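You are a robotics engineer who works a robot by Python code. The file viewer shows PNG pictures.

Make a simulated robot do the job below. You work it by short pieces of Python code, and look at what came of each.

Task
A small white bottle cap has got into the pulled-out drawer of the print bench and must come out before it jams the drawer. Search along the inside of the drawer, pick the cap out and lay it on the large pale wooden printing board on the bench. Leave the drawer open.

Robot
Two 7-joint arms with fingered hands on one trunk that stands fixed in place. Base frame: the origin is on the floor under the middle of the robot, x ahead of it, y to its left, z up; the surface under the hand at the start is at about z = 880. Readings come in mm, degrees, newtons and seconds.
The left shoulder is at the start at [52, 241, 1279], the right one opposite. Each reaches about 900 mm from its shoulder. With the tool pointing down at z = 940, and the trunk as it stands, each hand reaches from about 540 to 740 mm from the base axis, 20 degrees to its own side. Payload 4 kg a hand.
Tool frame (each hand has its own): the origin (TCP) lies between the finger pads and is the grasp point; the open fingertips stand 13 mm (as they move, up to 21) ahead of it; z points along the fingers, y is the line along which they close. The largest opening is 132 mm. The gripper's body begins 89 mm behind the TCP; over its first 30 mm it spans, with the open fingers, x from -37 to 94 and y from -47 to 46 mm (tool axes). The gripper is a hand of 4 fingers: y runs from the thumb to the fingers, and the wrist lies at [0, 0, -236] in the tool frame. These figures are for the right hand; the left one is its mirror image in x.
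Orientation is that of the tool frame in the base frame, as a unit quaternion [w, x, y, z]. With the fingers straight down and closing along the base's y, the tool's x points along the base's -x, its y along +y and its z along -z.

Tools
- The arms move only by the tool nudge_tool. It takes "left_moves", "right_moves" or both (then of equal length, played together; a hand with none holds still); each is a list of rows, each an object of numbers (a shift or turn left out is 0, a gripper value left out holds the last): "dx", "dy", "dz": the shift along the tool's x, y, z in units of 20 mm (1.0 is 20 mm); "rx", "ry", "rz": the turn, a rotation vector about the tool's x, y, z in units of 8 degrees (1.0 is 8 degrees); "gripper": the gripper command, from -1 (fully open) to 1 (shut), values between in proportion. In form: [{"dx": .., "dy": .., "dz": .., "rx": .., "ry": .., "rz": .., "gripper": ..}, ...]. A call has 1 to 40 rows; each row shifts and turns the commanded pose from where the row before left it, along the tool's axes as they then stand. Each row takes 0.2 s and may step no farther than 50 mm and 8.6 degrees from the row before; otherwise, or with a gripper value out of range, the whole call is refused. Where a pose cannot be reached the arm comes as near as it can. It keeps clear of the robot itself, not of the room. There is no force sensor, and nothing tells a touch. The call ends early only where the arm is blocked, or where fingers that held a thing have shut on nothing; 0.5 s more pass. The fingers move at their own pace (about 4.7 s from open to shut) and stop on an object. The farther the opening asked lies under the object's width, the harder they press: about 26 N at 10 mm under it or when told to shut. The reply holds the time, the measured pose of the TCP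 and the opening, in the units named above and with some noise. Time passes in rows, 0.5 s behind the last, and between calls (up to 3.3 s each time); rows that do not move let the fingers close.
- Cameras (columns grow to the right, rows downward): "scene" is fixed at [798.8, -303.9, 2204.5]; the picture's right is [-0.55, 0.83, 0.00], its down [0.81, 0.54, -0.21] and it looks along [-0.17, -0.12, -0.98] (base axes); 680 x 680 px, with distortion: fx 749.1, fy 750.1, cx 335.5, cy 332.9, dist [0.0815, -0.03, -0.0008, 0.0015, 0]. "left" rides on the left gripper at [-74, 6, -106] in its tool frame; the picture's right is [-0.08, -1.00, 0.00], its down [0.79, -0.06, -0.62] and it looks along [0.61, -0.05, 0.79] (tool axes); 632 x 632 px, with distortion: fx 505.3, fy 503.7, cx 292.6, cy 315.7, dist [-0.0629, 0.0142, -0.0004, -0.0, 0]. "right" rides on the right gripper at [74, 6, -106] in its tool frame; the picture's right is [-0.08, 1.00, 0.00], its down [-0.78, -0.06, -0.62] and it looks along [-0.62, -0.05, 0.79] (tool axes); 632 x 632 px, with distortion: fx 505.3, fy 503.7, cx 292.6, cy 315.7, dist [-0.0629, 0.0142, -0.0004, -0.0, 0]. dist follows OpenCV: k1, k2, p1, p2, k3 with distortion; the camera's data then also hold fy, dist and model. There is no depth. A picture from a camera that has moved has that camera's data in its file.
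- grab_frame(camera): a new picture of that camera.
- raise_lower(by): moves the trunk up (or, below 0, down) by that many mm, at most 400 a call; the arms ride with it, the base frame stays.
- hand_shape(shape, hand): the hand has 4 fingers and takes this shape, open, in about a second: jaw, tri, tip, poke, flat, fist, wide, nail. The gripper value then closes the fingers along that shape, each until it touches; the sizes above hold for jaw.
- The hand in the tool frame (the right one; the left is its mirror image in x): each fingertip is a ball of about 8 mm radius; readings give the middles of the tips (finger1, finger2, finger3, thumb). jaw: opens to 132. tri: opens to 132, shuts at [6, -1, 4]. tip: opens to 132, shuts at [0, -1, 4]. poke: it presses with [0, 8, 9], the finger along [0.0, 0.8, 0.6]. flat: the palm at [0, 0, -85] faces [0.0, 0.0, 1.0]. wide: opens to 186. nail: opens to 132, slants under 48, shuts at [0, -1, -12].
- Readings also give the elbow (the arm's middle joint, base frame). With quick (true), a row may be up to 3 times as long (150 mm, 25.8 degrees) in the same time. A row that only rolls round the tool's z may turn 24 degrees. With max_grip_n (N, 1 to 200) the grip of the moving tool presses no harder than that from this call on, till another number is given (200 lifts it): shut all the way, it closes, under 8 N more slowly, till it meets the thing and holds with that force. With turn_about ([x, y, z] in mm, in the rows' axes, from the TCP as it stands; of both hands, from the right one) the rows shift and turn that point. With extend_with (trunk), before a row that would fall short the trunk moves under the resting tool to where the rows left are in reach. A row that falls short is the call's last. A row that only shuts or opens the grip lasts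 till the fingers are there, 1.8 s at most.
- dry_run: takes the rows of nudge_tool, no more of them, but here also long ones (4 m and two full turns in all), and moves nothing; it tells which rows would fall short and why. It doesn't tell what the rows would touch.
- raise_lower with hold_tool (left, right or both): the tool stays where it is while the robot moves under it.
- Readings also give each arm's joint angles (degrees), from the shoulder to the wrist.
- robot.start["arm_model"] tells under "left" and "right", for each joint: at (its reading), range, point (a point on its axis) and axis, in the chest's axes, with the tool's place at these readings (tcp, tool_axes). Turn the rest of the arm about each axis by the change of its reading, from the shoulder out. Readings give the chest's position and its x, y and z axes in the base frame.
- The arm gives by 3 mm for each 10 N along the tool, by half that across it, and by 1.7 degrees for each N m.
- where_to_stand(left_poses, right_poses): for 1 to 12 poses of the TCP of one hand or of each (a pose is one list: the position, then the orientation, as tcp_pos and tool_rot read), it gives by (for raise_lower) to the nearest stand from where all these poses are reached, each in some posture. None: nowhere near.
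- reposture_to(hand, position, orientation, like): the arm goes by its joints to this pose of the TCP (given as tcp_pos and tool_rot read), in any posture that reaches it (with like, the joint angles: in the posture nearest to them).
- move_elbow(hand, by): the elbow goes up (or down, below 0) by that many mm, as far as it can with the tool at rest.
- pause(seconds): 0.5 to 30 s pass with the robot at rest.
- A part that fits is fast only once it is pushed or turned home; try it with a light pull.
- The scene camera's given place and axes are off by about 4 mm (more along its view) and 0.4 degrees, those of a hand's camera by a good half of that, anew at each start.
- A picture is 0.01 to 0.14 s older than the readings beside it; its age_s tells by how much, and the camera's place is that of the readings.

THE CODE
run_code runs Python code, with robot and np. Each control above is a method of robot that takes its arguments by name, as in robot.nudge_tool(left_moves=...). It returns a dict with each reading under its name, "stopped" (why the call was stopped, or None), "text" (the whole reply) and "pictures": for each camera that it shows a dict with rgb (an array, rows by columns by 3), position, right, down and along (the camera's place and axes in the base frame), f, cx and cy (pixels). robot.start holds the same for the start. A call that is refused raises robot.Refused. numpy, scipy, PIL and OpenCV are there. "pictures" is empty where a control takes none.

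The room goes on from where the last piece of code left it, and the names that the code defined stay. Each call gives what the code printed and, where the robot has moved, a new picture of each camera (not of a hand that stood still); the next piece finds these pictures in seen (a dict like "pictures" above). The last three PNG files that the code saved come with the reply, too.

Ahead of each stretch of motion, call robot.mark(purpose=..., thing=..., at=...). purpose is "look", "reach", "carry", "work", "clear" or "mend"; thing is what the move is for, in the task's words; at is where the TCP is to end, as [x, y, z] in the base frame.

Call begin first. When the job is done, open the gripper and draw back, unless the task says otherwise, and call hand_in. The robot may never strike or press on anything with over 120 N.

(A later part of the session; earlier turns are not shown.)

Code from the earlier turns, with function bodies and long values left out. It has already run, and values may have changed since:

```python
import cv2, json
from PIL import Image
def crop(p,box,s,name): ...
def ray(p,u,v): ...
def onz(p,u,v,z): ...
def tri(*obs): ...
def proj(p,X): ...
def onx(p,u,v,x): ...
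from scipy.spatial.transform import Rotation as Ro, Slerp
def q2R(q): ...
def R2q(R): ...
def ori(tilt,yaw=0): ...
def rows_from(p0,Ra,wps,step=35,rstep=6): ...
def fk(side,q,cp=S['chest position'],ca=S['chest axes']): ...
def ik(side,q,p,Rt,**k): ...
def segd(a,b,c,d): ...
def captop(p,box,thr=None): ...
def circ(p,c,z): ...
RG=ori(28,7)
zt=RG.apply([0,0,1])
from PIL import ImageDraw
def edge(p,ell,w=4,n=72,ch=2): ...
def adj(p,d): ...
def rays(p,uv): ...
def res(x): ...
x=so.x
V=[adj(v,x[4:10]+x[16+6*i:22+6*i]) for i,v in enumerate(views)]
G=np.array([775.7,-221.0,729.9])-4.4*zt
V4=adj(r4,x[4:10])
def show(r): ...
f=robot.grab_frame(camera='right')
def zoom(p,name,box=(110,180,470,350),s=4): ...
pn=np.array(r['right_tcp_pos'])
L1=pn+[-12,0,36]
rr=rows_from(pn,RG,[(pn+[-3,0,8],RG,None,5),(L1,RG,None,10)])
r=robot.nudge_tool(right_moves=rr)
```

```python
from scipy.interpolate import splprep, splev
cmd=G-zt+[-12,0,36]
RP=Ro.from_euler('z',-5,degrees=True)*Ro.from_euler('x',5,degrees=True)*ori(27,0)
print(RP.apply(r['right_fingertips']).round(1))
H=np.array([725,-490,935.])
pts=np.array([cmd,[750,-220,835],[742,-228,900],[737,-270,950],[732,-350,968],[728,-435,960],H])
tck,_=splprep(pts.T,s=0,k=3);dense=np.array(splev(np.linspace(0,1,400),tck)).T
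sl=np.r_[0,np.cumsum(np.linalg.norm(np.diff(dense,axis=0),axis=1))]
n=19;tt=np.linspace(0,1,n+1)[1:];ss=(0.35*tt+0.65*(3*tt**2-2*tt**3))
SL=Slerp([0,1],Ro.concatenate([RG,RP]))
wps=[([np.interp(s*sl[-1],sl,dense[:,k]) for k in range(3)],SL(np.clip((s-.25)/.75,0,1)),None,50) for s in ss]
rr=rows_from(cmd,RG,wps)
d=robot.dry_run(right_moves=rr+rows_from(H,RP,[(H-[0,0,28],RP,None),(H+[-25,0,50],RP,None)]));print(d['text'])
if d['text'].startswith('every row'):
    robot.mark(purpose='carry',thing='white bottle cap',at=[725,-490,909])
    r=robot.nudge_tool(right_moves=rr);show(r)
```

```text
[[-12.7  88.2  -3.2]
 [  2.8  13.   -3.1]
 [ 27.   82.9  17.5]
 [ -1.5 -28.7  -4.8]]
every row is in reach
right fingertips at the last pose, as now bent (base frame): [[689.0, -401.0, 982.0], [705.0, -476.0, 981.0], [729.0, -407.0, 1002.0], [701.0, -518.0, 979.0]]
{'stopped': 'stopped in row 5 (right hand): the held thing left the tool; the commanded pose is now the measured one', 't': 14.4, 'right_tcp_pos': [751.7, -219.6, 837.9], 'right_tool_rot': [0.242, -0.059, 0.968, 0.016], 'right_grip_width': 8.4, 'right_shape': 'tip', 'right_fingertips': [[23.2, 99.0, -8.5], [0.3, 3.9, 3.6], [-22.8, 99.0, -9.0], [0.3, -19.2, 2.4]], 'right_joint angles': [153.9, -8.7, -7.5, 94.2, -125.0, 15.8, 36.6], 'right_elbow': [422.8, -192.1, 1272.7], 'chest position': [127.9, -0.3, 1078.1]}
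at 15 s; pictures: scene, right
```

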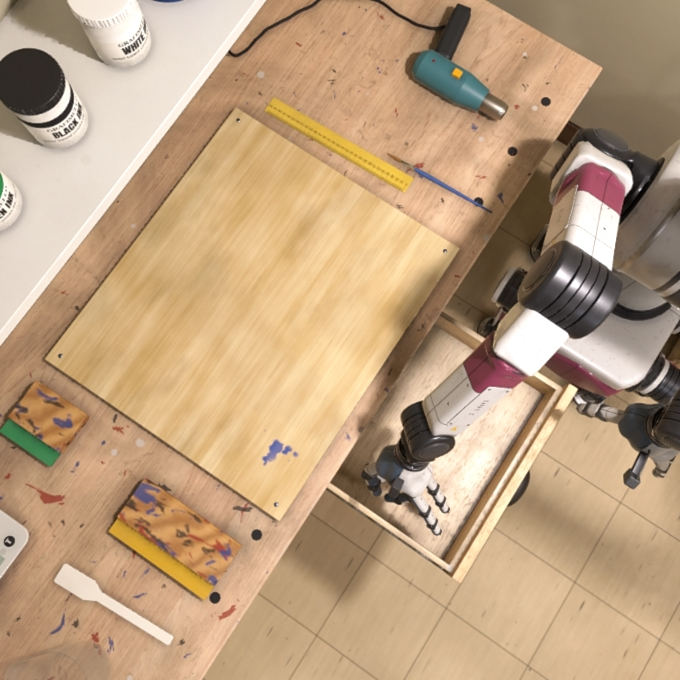

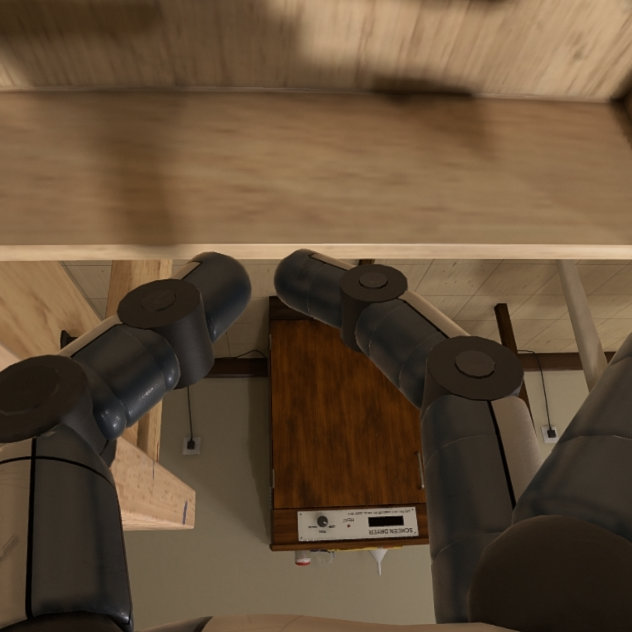

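```python
P5={k:robot.grab_frame(camera=k)['pictures'][k] for k in('scene','right','left')}
crop(P5['scene'],(310,290,610,600),4,'a.png')
Image.fromarray(np.hstack([P5['right']['rgb'],P5['left']['rgb']])).save('b.png')
crop(P5['scene'],(0,0,680,680),2,'c.png')
```

```text
at 15 s; pictures: a.png, b.png, c.png
```

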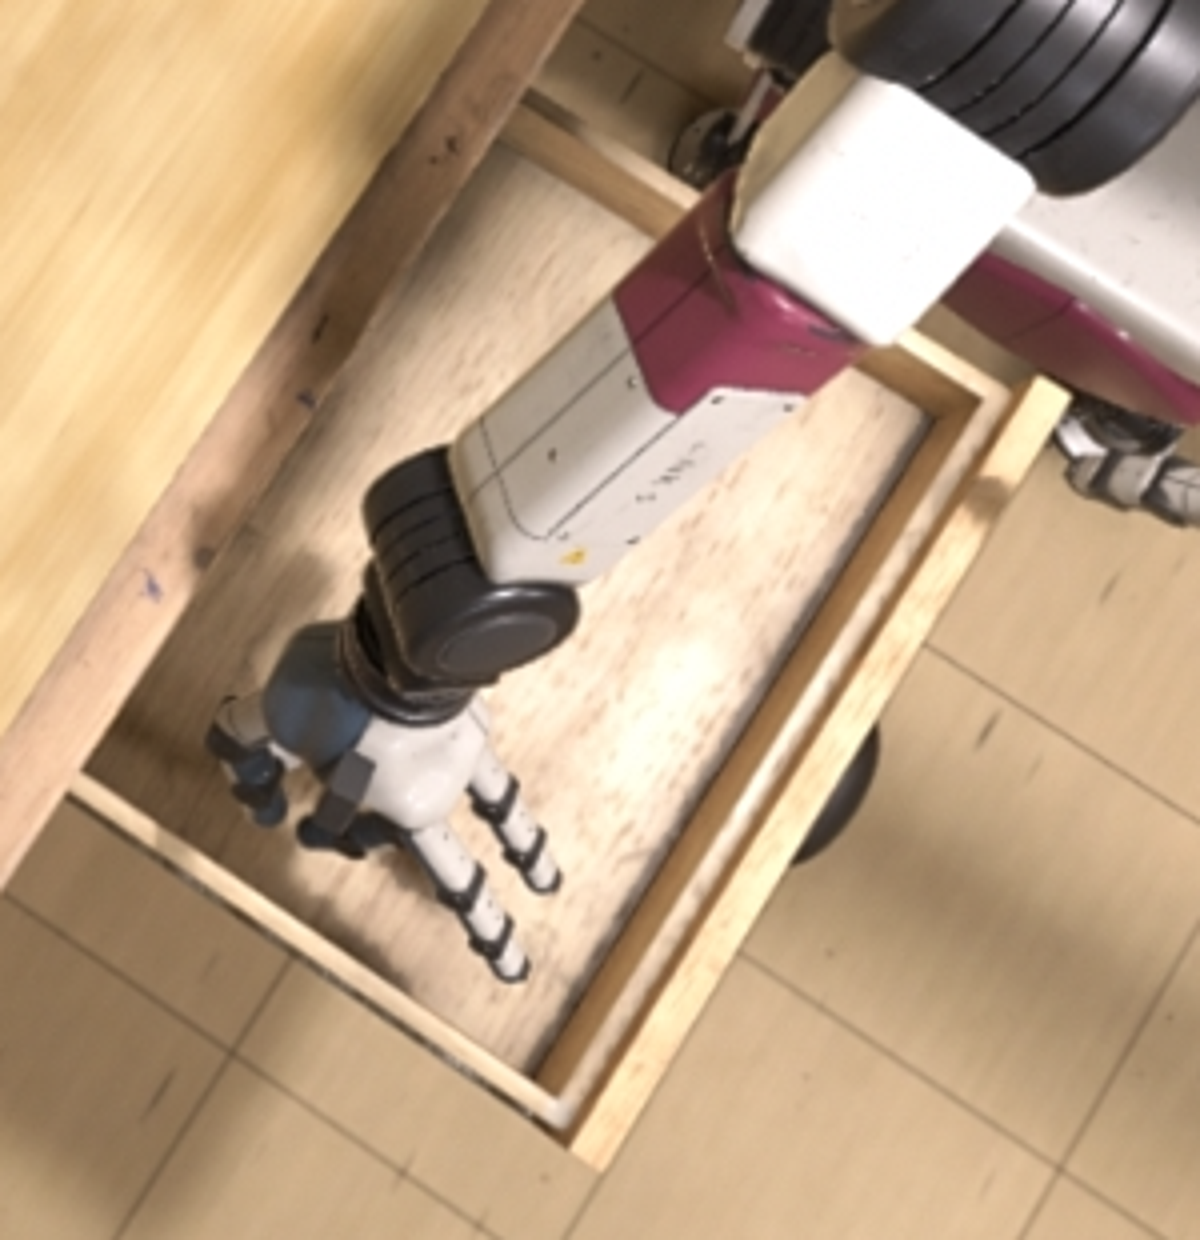

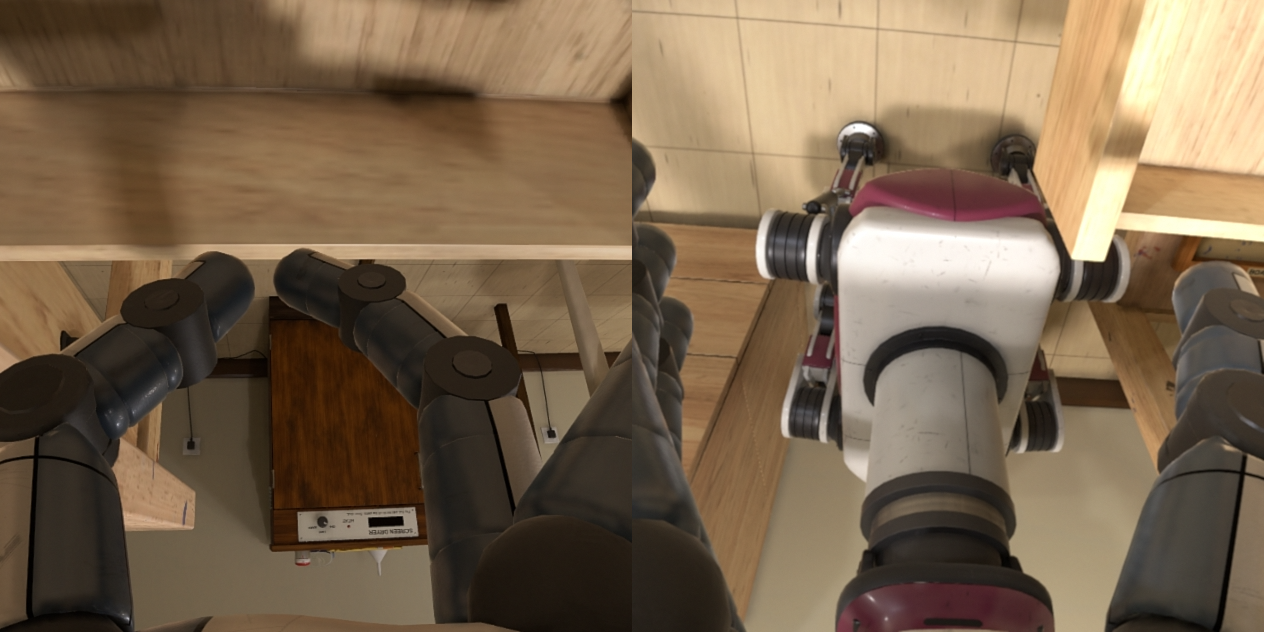

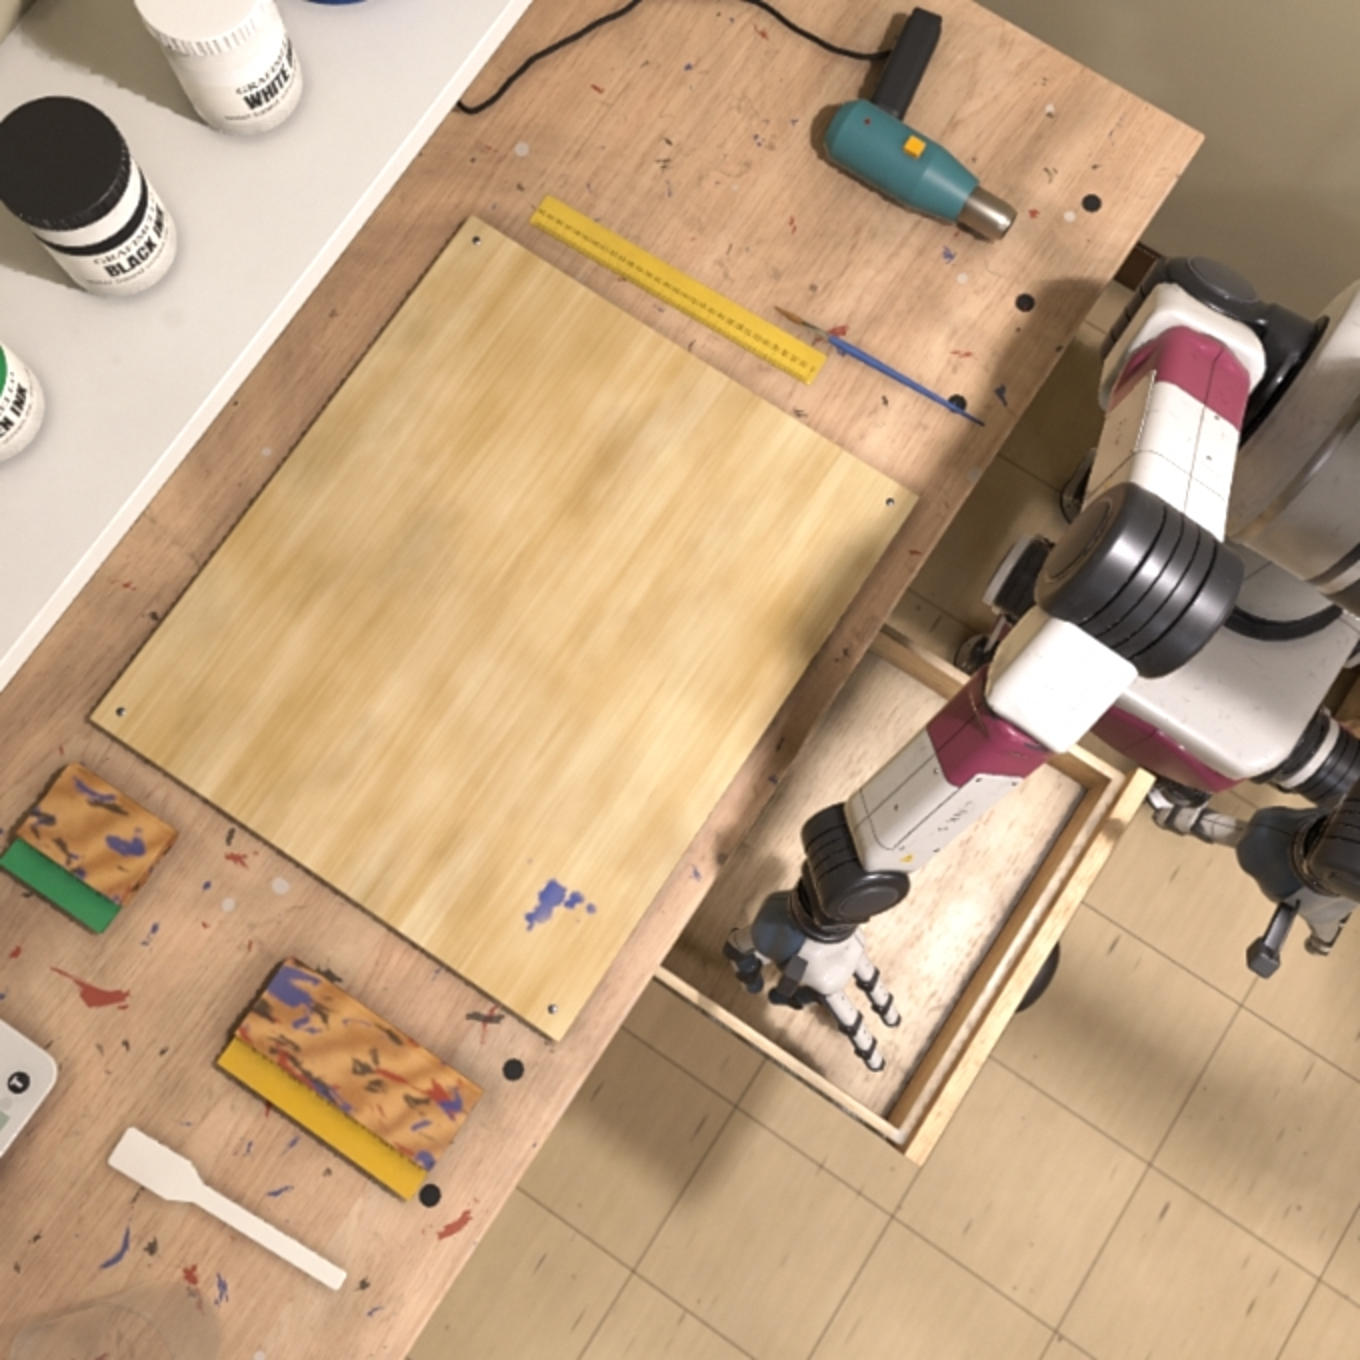

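```python
crop(P5['scene'],(350,440,430,520),13,'a.png')
print(onz(P5['scene'],381,479,730),onz(P5['right'],250,0,722))
print([onz(P5['scene'],u,v,730).round() for u,v in[(380,450),(428,480),(402,410),(455,440),(470,355),(525,380)]])
```

```text
[ 727.17467372 -246.36937702  730.        ] [ 752.94148576 -228.87872538  722.        ]
[array([ 682., -278.,  730.]), array([ 679., -170.,  730.]), array([ 593., -284.,  730.]), array([ 585., -167.,  730.]), array([ 425., -230.,  730.]), array([ 408., -114.,  730.])]
at 15 s; pictures: a.png
```

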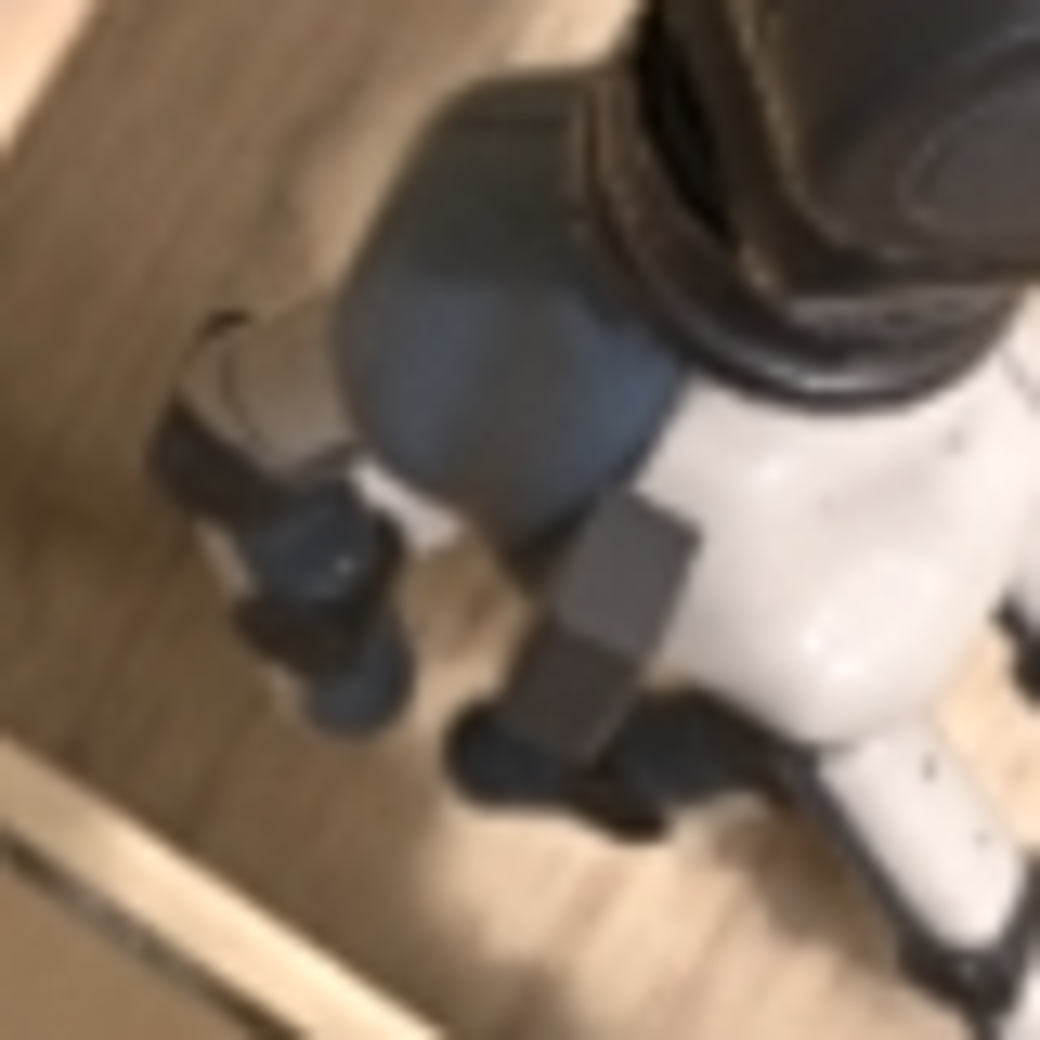

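```python
sA=adj(P5['scene'],x[10:16])
print([onz(sA,350+u/13-.5,440+v/13-.5,734).round(1) for u,v in[(360,475),(425,548),(458,525)]])
print('bench edge',onz(V[1],255,345,878),onz(V[1],263,360,878),onz(V[0],400+90/4,90+1400/4,878),onz(sA,310,290+890/4,878))
def ony(p,u,v,y):
    o,d=ray(p,u,v); return o+d*(y-o[1])/d[1]
print('underside',ony(V[2],0,122,-315),ony(V[2],265,457,-315),ony(V[2],265,485,-315))
zoom(P5['right'],'a.png',(0,200,400,632),3)
RV=ori(0,0)
rr=rows_from(r['right_tcp_pos'],q2R(r['right_tool_rot']),[([728,-225,790],RV,1-2*56/132)],step=15,rstep=3)
print(len(rr),robot.dry_run(right_moves=rr+[{'dy':-1,'dz':3}])['text'])
```

```text
[array([ 731.1, -247.8,  734. ]), array([ 734.6, -234.1,  734. ]), array([ 729.1, -231.8,  734. ])]
bench edge [1276.3789641  -321.78816801  878.        ] [1345.6748274  -318.72624646  878.        ] [ 723.07550759 -317.13032901  878.        ] [ 852.99751668 -316.07297934  878.        ]
underside [ 683.67960449 -315.          832.53073827] [1334.4407008  -315.          837.58362467] [1328.34584259 -315.          878.03897827]
10 every row is in reach
right fingertips at the last pose, as now bent (base frame): [[704.0, -142.0, 742.0], [727.0, -240.0, 725.0], [750.0, -142.0, 742.0], [727.0, -262.0, 726.0]]
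at 15 s; pictures: scene, a.png
```

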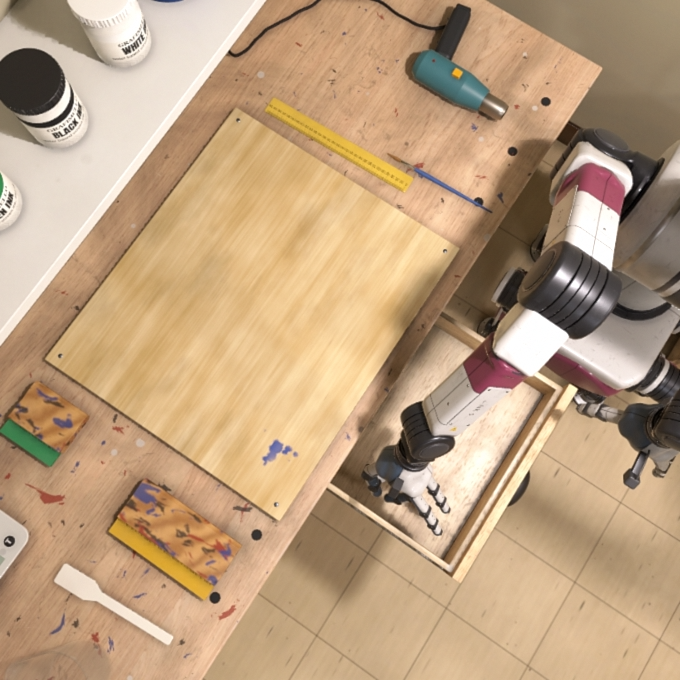

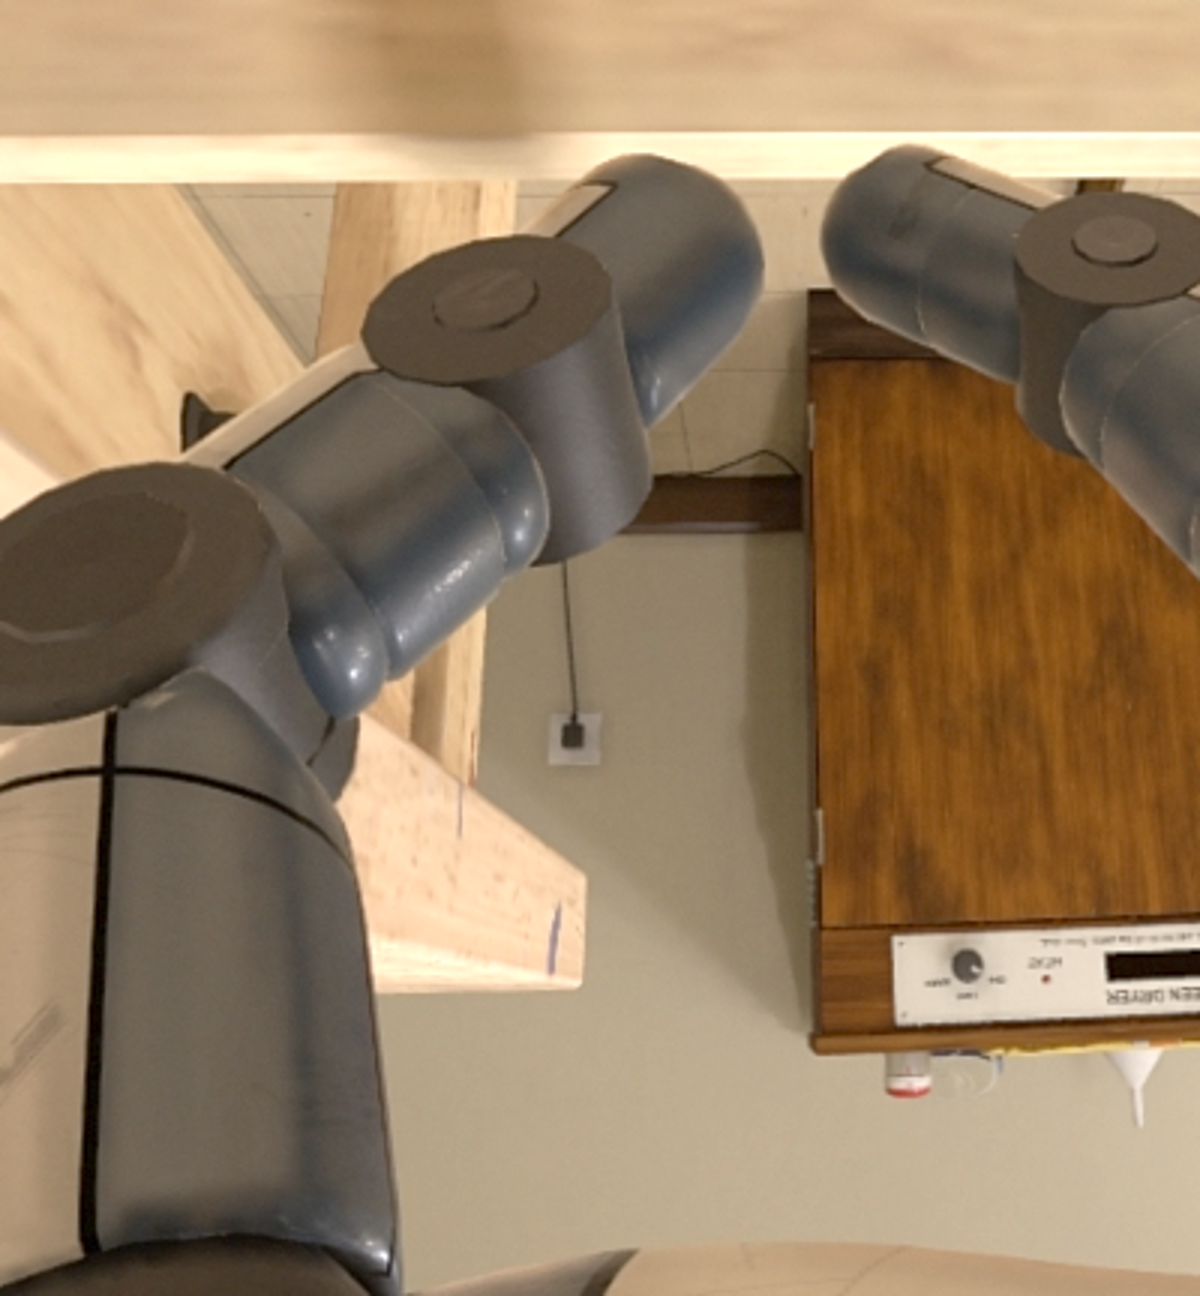

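```python
pre2=np.array([724,-226,785.])
robot.mark(purpose='mend',thing='white bottle cap',at=pre2.tolist())
r=robot.hand_shape(shape='jaw',hand='right');show(r)
rr=rows_from(r['right_tcp_pos'],q2R(r['right_tool_rot']),[(pre2,RV,1-2*52/132)],step=15,rstep=2.5)
r=robot.nudge_tool(right_moves=rr);show(r)
```

```text
{'stopped': None, 't': 15.5, 'right_tcp_pos': [752.0, -219.6, 837.7], 'right_tool_rot': [0.242, -0.059, 0.968, 0.016], 'right_grip_width': 132.0, 'right_shape': 'jaw', 'right_fingertips': [[23.1, 75.5, 5.4], [0.2, 69.1, 6.3], [-23.2, 75.3, 5.4], [-0.2, -70.2, 5.8]], 'right_joint angles': [154.0, -8.8, -7.6, 94.2, -125.0, 15.8, 36.7], 'right_elbow': [422.8, -192.1, 1272.7], 'chest position': [128.3, -0.4, 1077.9]}
{'stopped': None, 't': 18.5, 'right_tcp_pos': [720.9, -224.2, 785.3], 'right_tool_rot': [0.0, 0.0, 1.0, 0.002], 'right_grip_width': 51.8, 'right_shape': 'jaw', 'right_fingertips': [[23.2, 34.3, 5.8], [0.4, 34.2, 4.7], [-23.5, 34.4, 4.5], [-0.5, -35.5, 4.0]], 'right_joint angles': [138.2, -15.6, -22.1, 69.7, -145.8, 53.5, 72.0], 'right_elbow': [461.7, -157.9, 1189.5], 'chest position': [128.4, -0.3, 1077.6]}
at 19 s; pictures: scene, right
```

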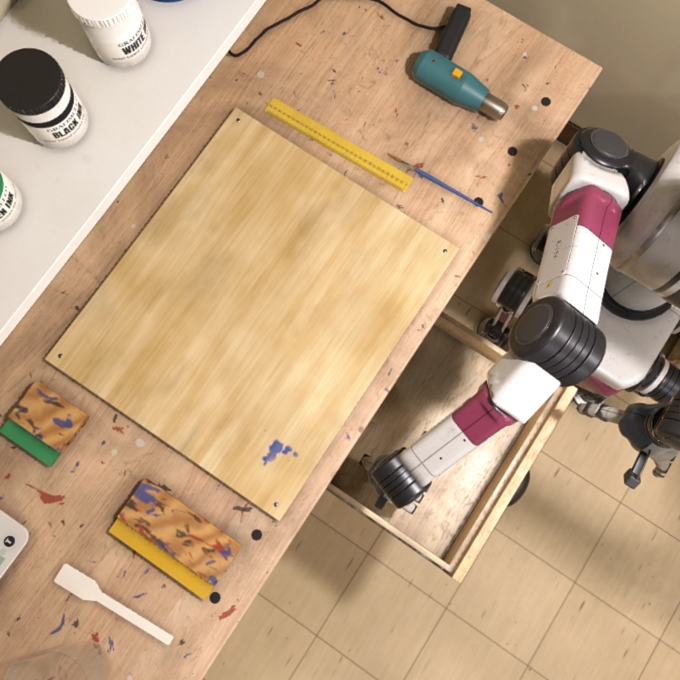

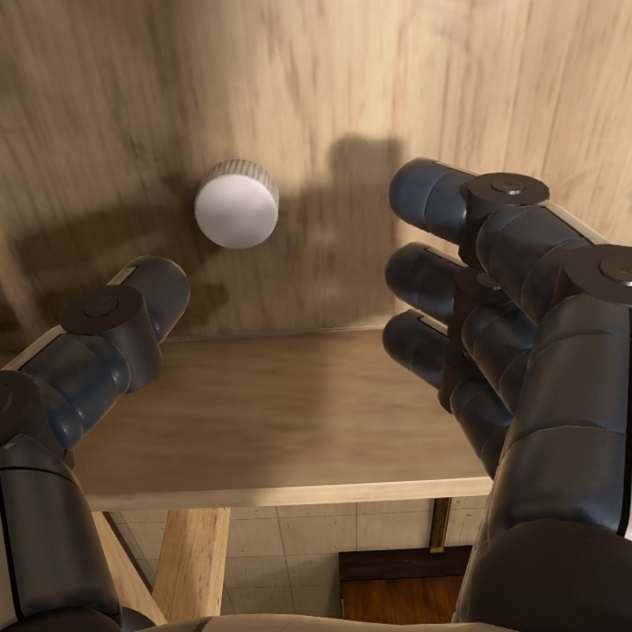

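```python
P6=dict(seen);r6=robot.grab_frame(camera='right')['pictures']['right'];V6=adj(r6,x[4:10])
print(P6['right']['position'],r6['position'])
k6=edge(r6,((236.5,211.5),(83,73),-5),4);print(cv2.fitEllipse(k6.astype(np.float32)))
for z in (732,734,736,738):print(z,circ(V6,np.repeat(k6,5,0),z))
for z in (718,720,722,724):print(z,onz(V6,280,334,z),onz(V[3],280,214,z),onz(V4,360,272,z))
for xx in (786,789,792,795):print(xx,onx(V6,290,486,xx),onx(V[3],300,416,xx),onx(V4,290,554,xx))
crop(r6,(170,140,310,280),7,'a.png')
```

```text
[ 648.4 -219.8  891. ] [ 648.4 -219.8  891. ]
((235.88864135742188, 211.20907592773438), (73.90531158447266, 84.43913269042969), 101.28367614746094)
732 (array([ 725.3, -245.1]), np.float64(28.5))
734 (array([ 724.3, -244.8]), np.float64(28.1))
736 (array([ 723.4, -244.5]), np.float64(27.8))
738 (array([ 722.4, -244.2]), np.float64(27.4))
718 [ 792.38399053 -236.52843778  718.        ] [ 795.91124759 -224.35830699  718.        ] [ 795.24113249 -199.24809929  718.        ]
720 [ 790.71914245 -236.33713216  720.        ] [ 793.13407463 -224.50549646  720.        ] [ 791.66253127 -200.0537133   720.        ]
722 [ 789.05429437 -236.14582655  722.        ] [ 790.35690167 -224.65268593  722.        ] [ 788.08393005 -200.8593273   722.        ]
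724 [ 787.38944629 -235.95452094  724.        ] [ 787.57972871 -224.79987539  724.        ] [ 784.50532883 -201.66494131  724.        ]
786 [ 786.         -231.4874422   800.02894847] [ 786.         -221.12561512  798.61780373] [ 786.         -224.26478488  797.6076797 ]
789 [ 789.         -231.73806048  798.04961983] [ 789.         -220.89143019  797.92744417] [ 789.         -224.1284786   797.68061862]
792 [ 792.         -231.98867875  796.0702912 ] [ 792.         -220.65724526  797.23708461] [ 792.         -223.99217232  797.75355755]
795 [ 795.         -232.23929703  794.09096257] [ 795.         -220.42306034  796.54672505] [ 795.         -223.85586604  797.82649647]
at 19 s; pictures: a.png
```

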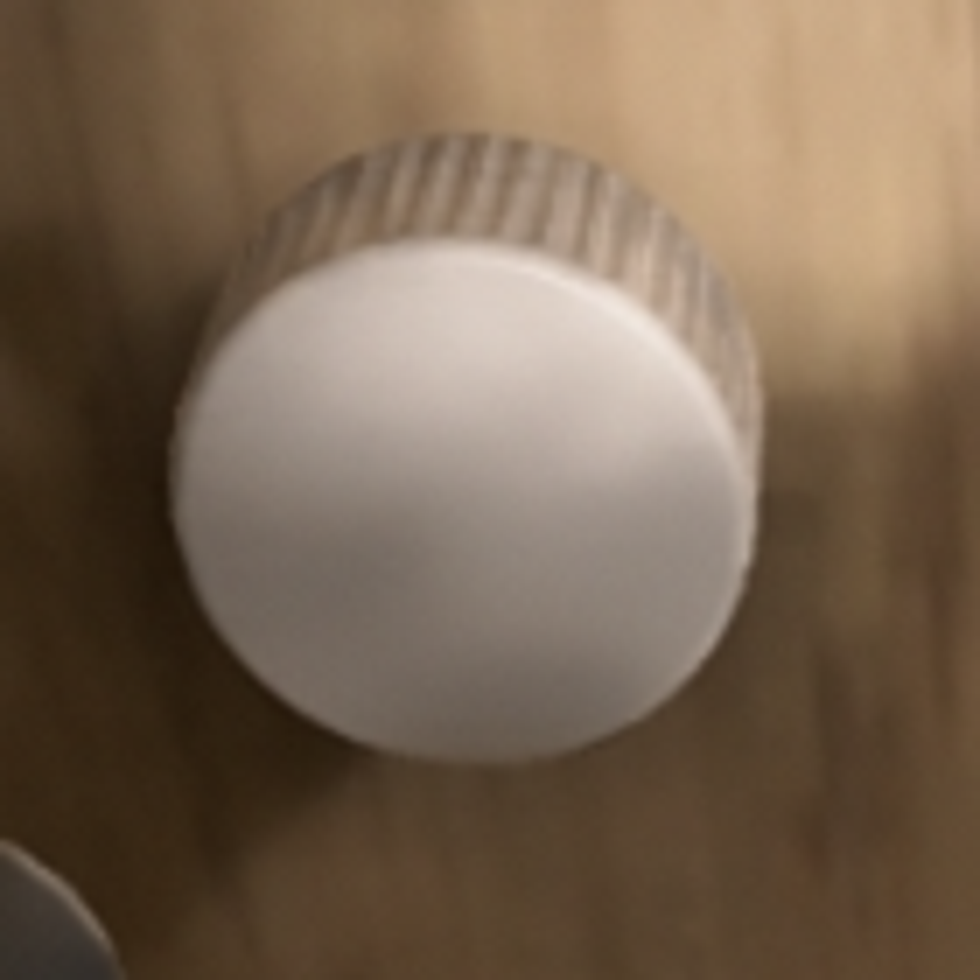

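```python
c1=np.array([724,-244,741.])
robot.mark(purpose='mend',thing='white bottle cap',at=[724,-244,735])
rr=rows_from(pre2,RV,[([724,-242,762],RV,1-2*46/132,15),(c1,RV,None,8)])
r=robot.nudge_tool(right_moves=rr);show(r)
r7=robot.grab_frame(camera='right')['pictures']['right'];V7=adj(r7,x[4:10]);print(r7['position'])
def overlay(p,V_,c,ztop,name,box=(110,140,470,380),s=4):
    g_=(np.clip(p['rgb']/200.,0,1)**.7*255).astype(np.uint8)
    im=Image.fromarray(g_).crop(box);im=im.resize((im.width*s,im.height*s),Image.BICUBIC);D=ImageDraw.Draw(im)
    a=np.linspace(0,2*np.pi,40)
    for z in (ztop-14,ztop):
        for u,v in proj(V_,np.c_[c[0]+14*np.cos(a),c[1]+14*np.sin(a),0*a+z]):
            X_,Y_=(u+.5-box[0])*s,(v+.5-box[1])*s;D.ellipse((X_-1,Y_-1,X_+1,Y_+1),fill='red')
    im.save(name)
overlay(r7,V7,(724,-244.7),735,'a.png')
```

```text
{'stopped': None, 't': 19.9, 'right_tcp_pos': [723.0, -242.1, 742.2], 'right_tool_rot': [0.0, 0.0, 1.0, 0.002], 'right_grip_width': 46.5, 'right_shape': 'jaw', 'right_fingertips': [[23.0, 31.0, 4.8], [0.1, 31.3, 5.0], [-22.8, 30.5, 4.7], [0.3, -33.6, 3.2]], 'right_joint angles': [132.9, -13.5, -22.9, 67.7, -144.7, 50.3, 69.9], 'right_elbow': [471.6, -170.8, 1165.4], 'chest position': [128.7, -0.4, 1077.5]}
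[ 648.7 -238.1  847.7]
at 20 s; pictures: scene, right, a.png
```

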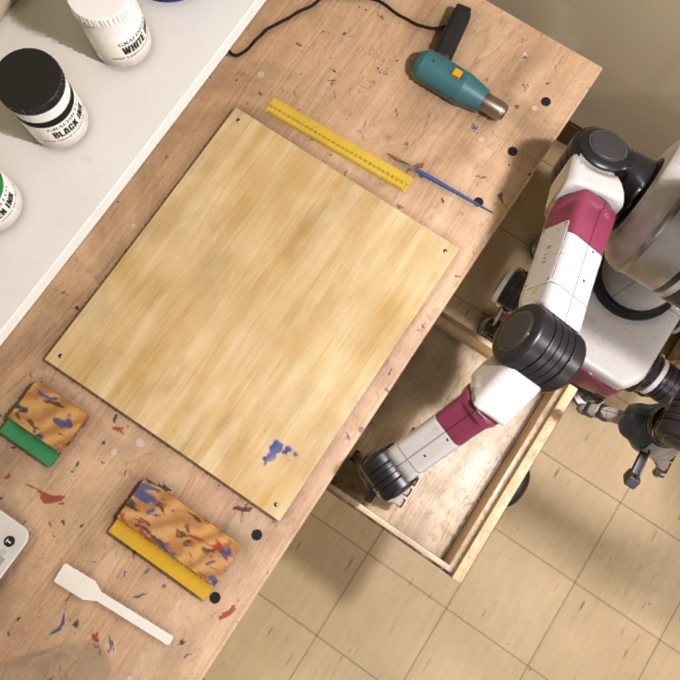

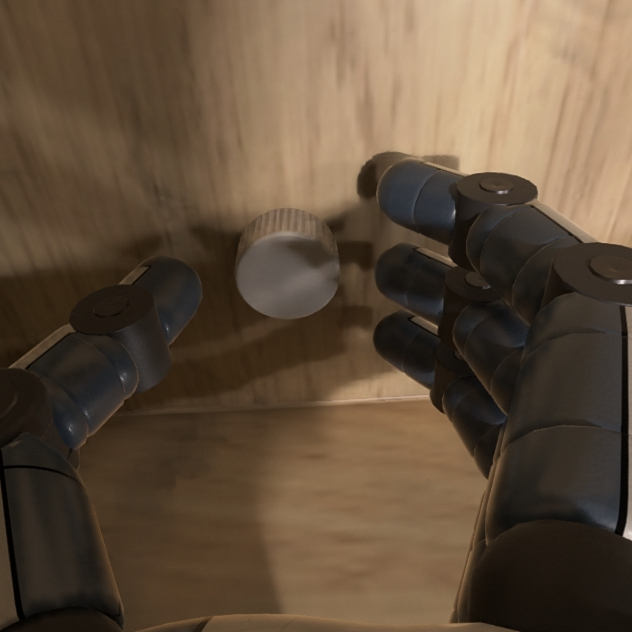

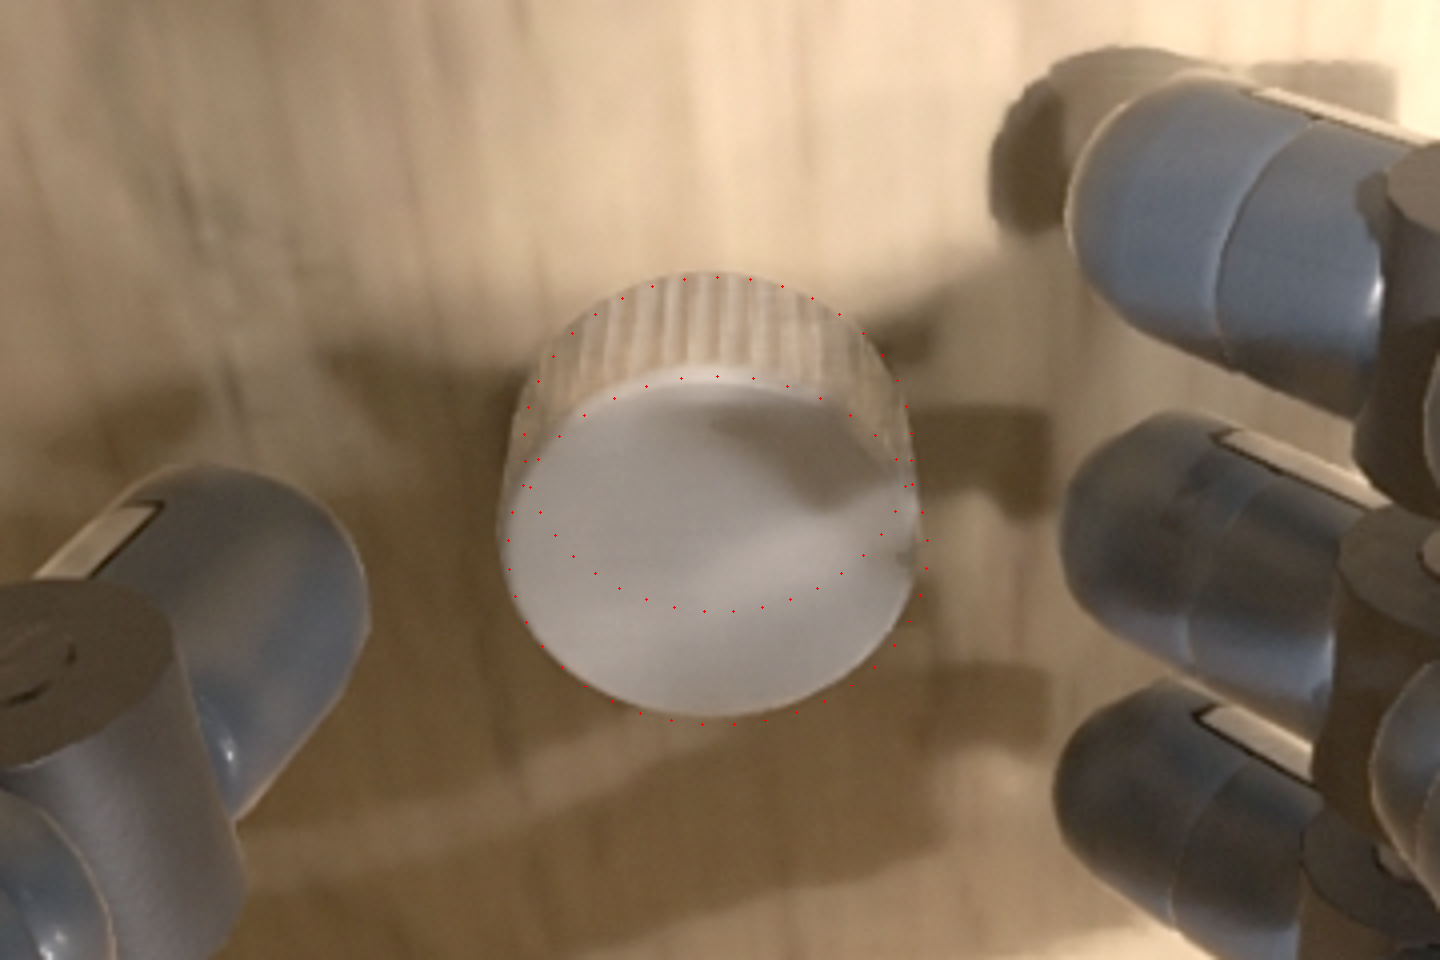

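```python
c2=c1+[-0.4,-0.4,-6.3]
robot.mark(purpose='mend',thing='white bottle cap',at=c2.round(1).tolist())
rr=rows_from(c1,RV,[(c2,RV,None,4)])+[{'gripper':1},{'gripper':1}]
r=robot.nudge_tool(right_moves=rr,max_grip_n=5);show(r)
r8=robot.grab_frame(camera='right')['pictures']['right']
overlay(r8,adj(r8,x[4:10]),(723.4,-245.2),735,'a.png')
```

```text
{'stopped': None, 't': 22.9, 'right_tcp_pos': [723.7, -243.5, 735.9], 'right_tool_rot': [0.0, 0.0, 1.0, 0.002], 'right_grip_width': 18.1, 'right_shape': 'jaw', 'right_fingertips': [[23.0, 5.4, 4.5], [-0.2, 21.9, 6.0], [-22.8, 5.5, 5.2], [-0.3, -22.3, 2.9]], 'right_joint angles': [132.2, -13.5, -23.0, 67.4, -144.4, 49.9, 69.8], 'right_elbow': [475.6, -174.4, 1158.9], 'chest position': [128.6, -0.4, 1077.5]}
at 23 s; pictures: scene, right, a.png
```

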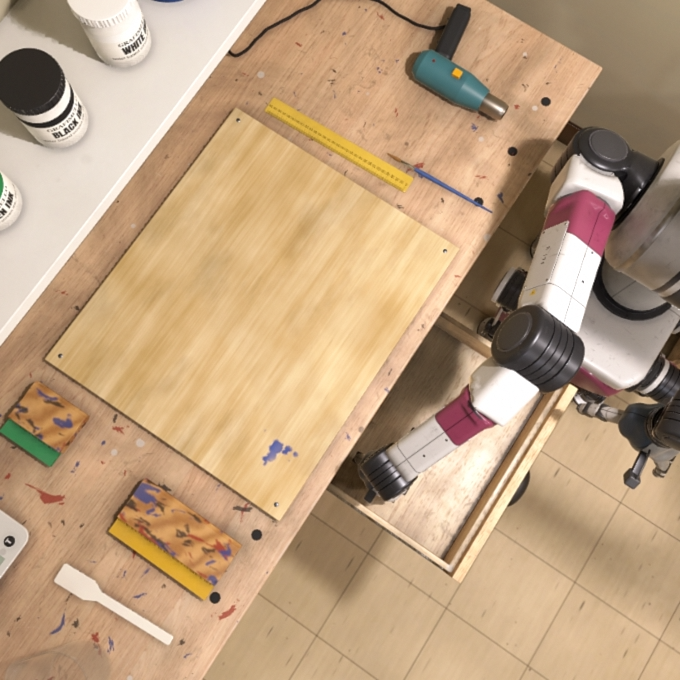

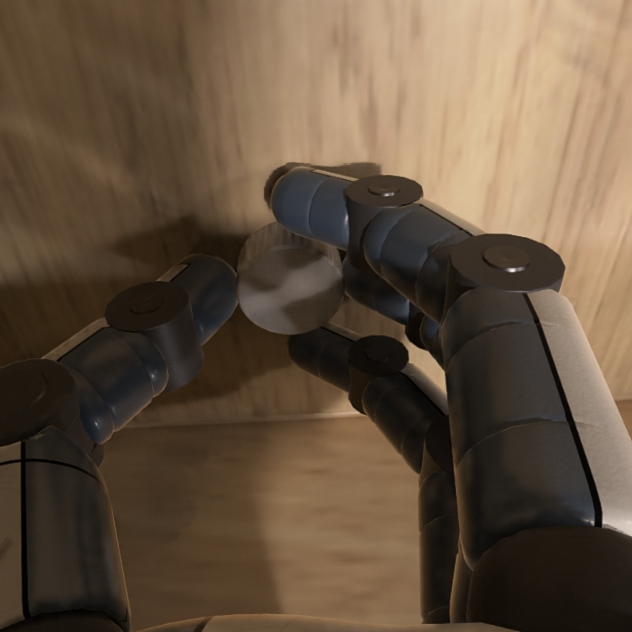

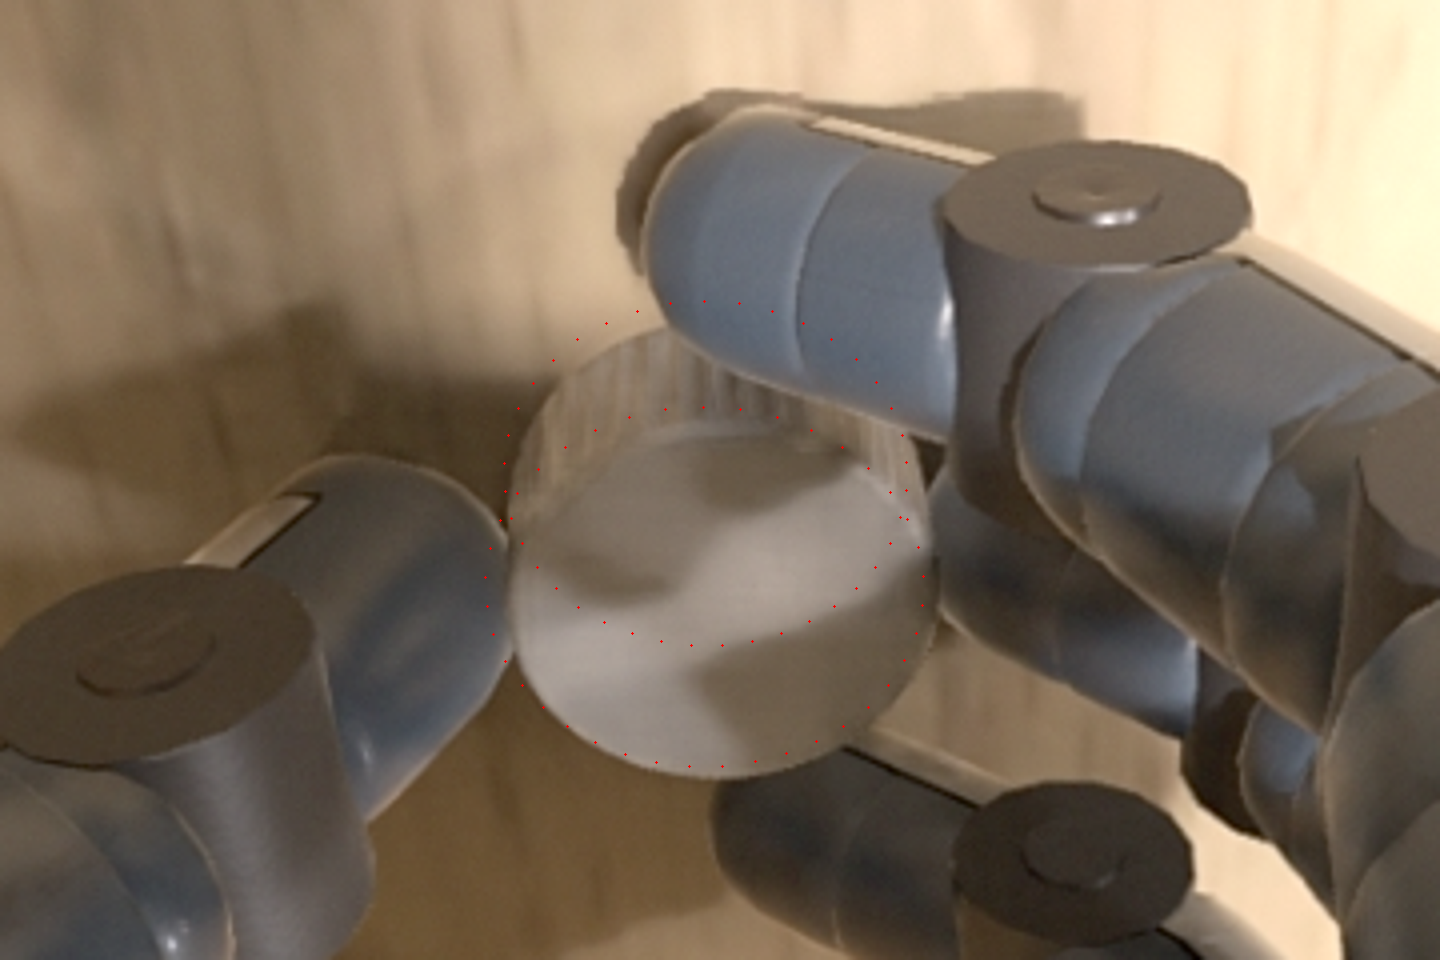

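```python
c3=c2+[-3,14,56]
robot.mark(purpose='carry',thing='white bottle cap',at=c3.round(1).tolist())
rr=rows_from(c2,RV,[(c2+[0,0,15],RV,None,8),(c3,RV,None,9)])
r=robot.nudge_tool(right_moves=rr);show(r)
r9=robot.grab_frame(camera='right')['pictures']['right']
overlay(r9,adj(r8,x[4:10]),(723.4,-245.2),735,'a.png')
```

```text
{'stopped': None, 't': 25.0, 'right_tcp_pos': [719.1, -229.8, 791.3], 'right_tool_rot': [-0.001, 0.0, 1.0, 0.0], 'right_grip_width': 18.1, 'right_shape': 'jaw', 'right_fingertips': [[23.0, 5.4, 4.5], [-0.2, 21.9, 6.0], [-22.8, 5.5, 5.2], [-0.3, -22.3, 2.9]], 'right_joint angles': [139.0, -15.7, -22.4, 70.5, -145.9, 54.0, 71.6], 'right_elbow': [458.5, -160.4, 1193.7], 'chest position': [128.3, -0.3, 1077.9]}
at 25 s; pictures: scene, right, a.png
```

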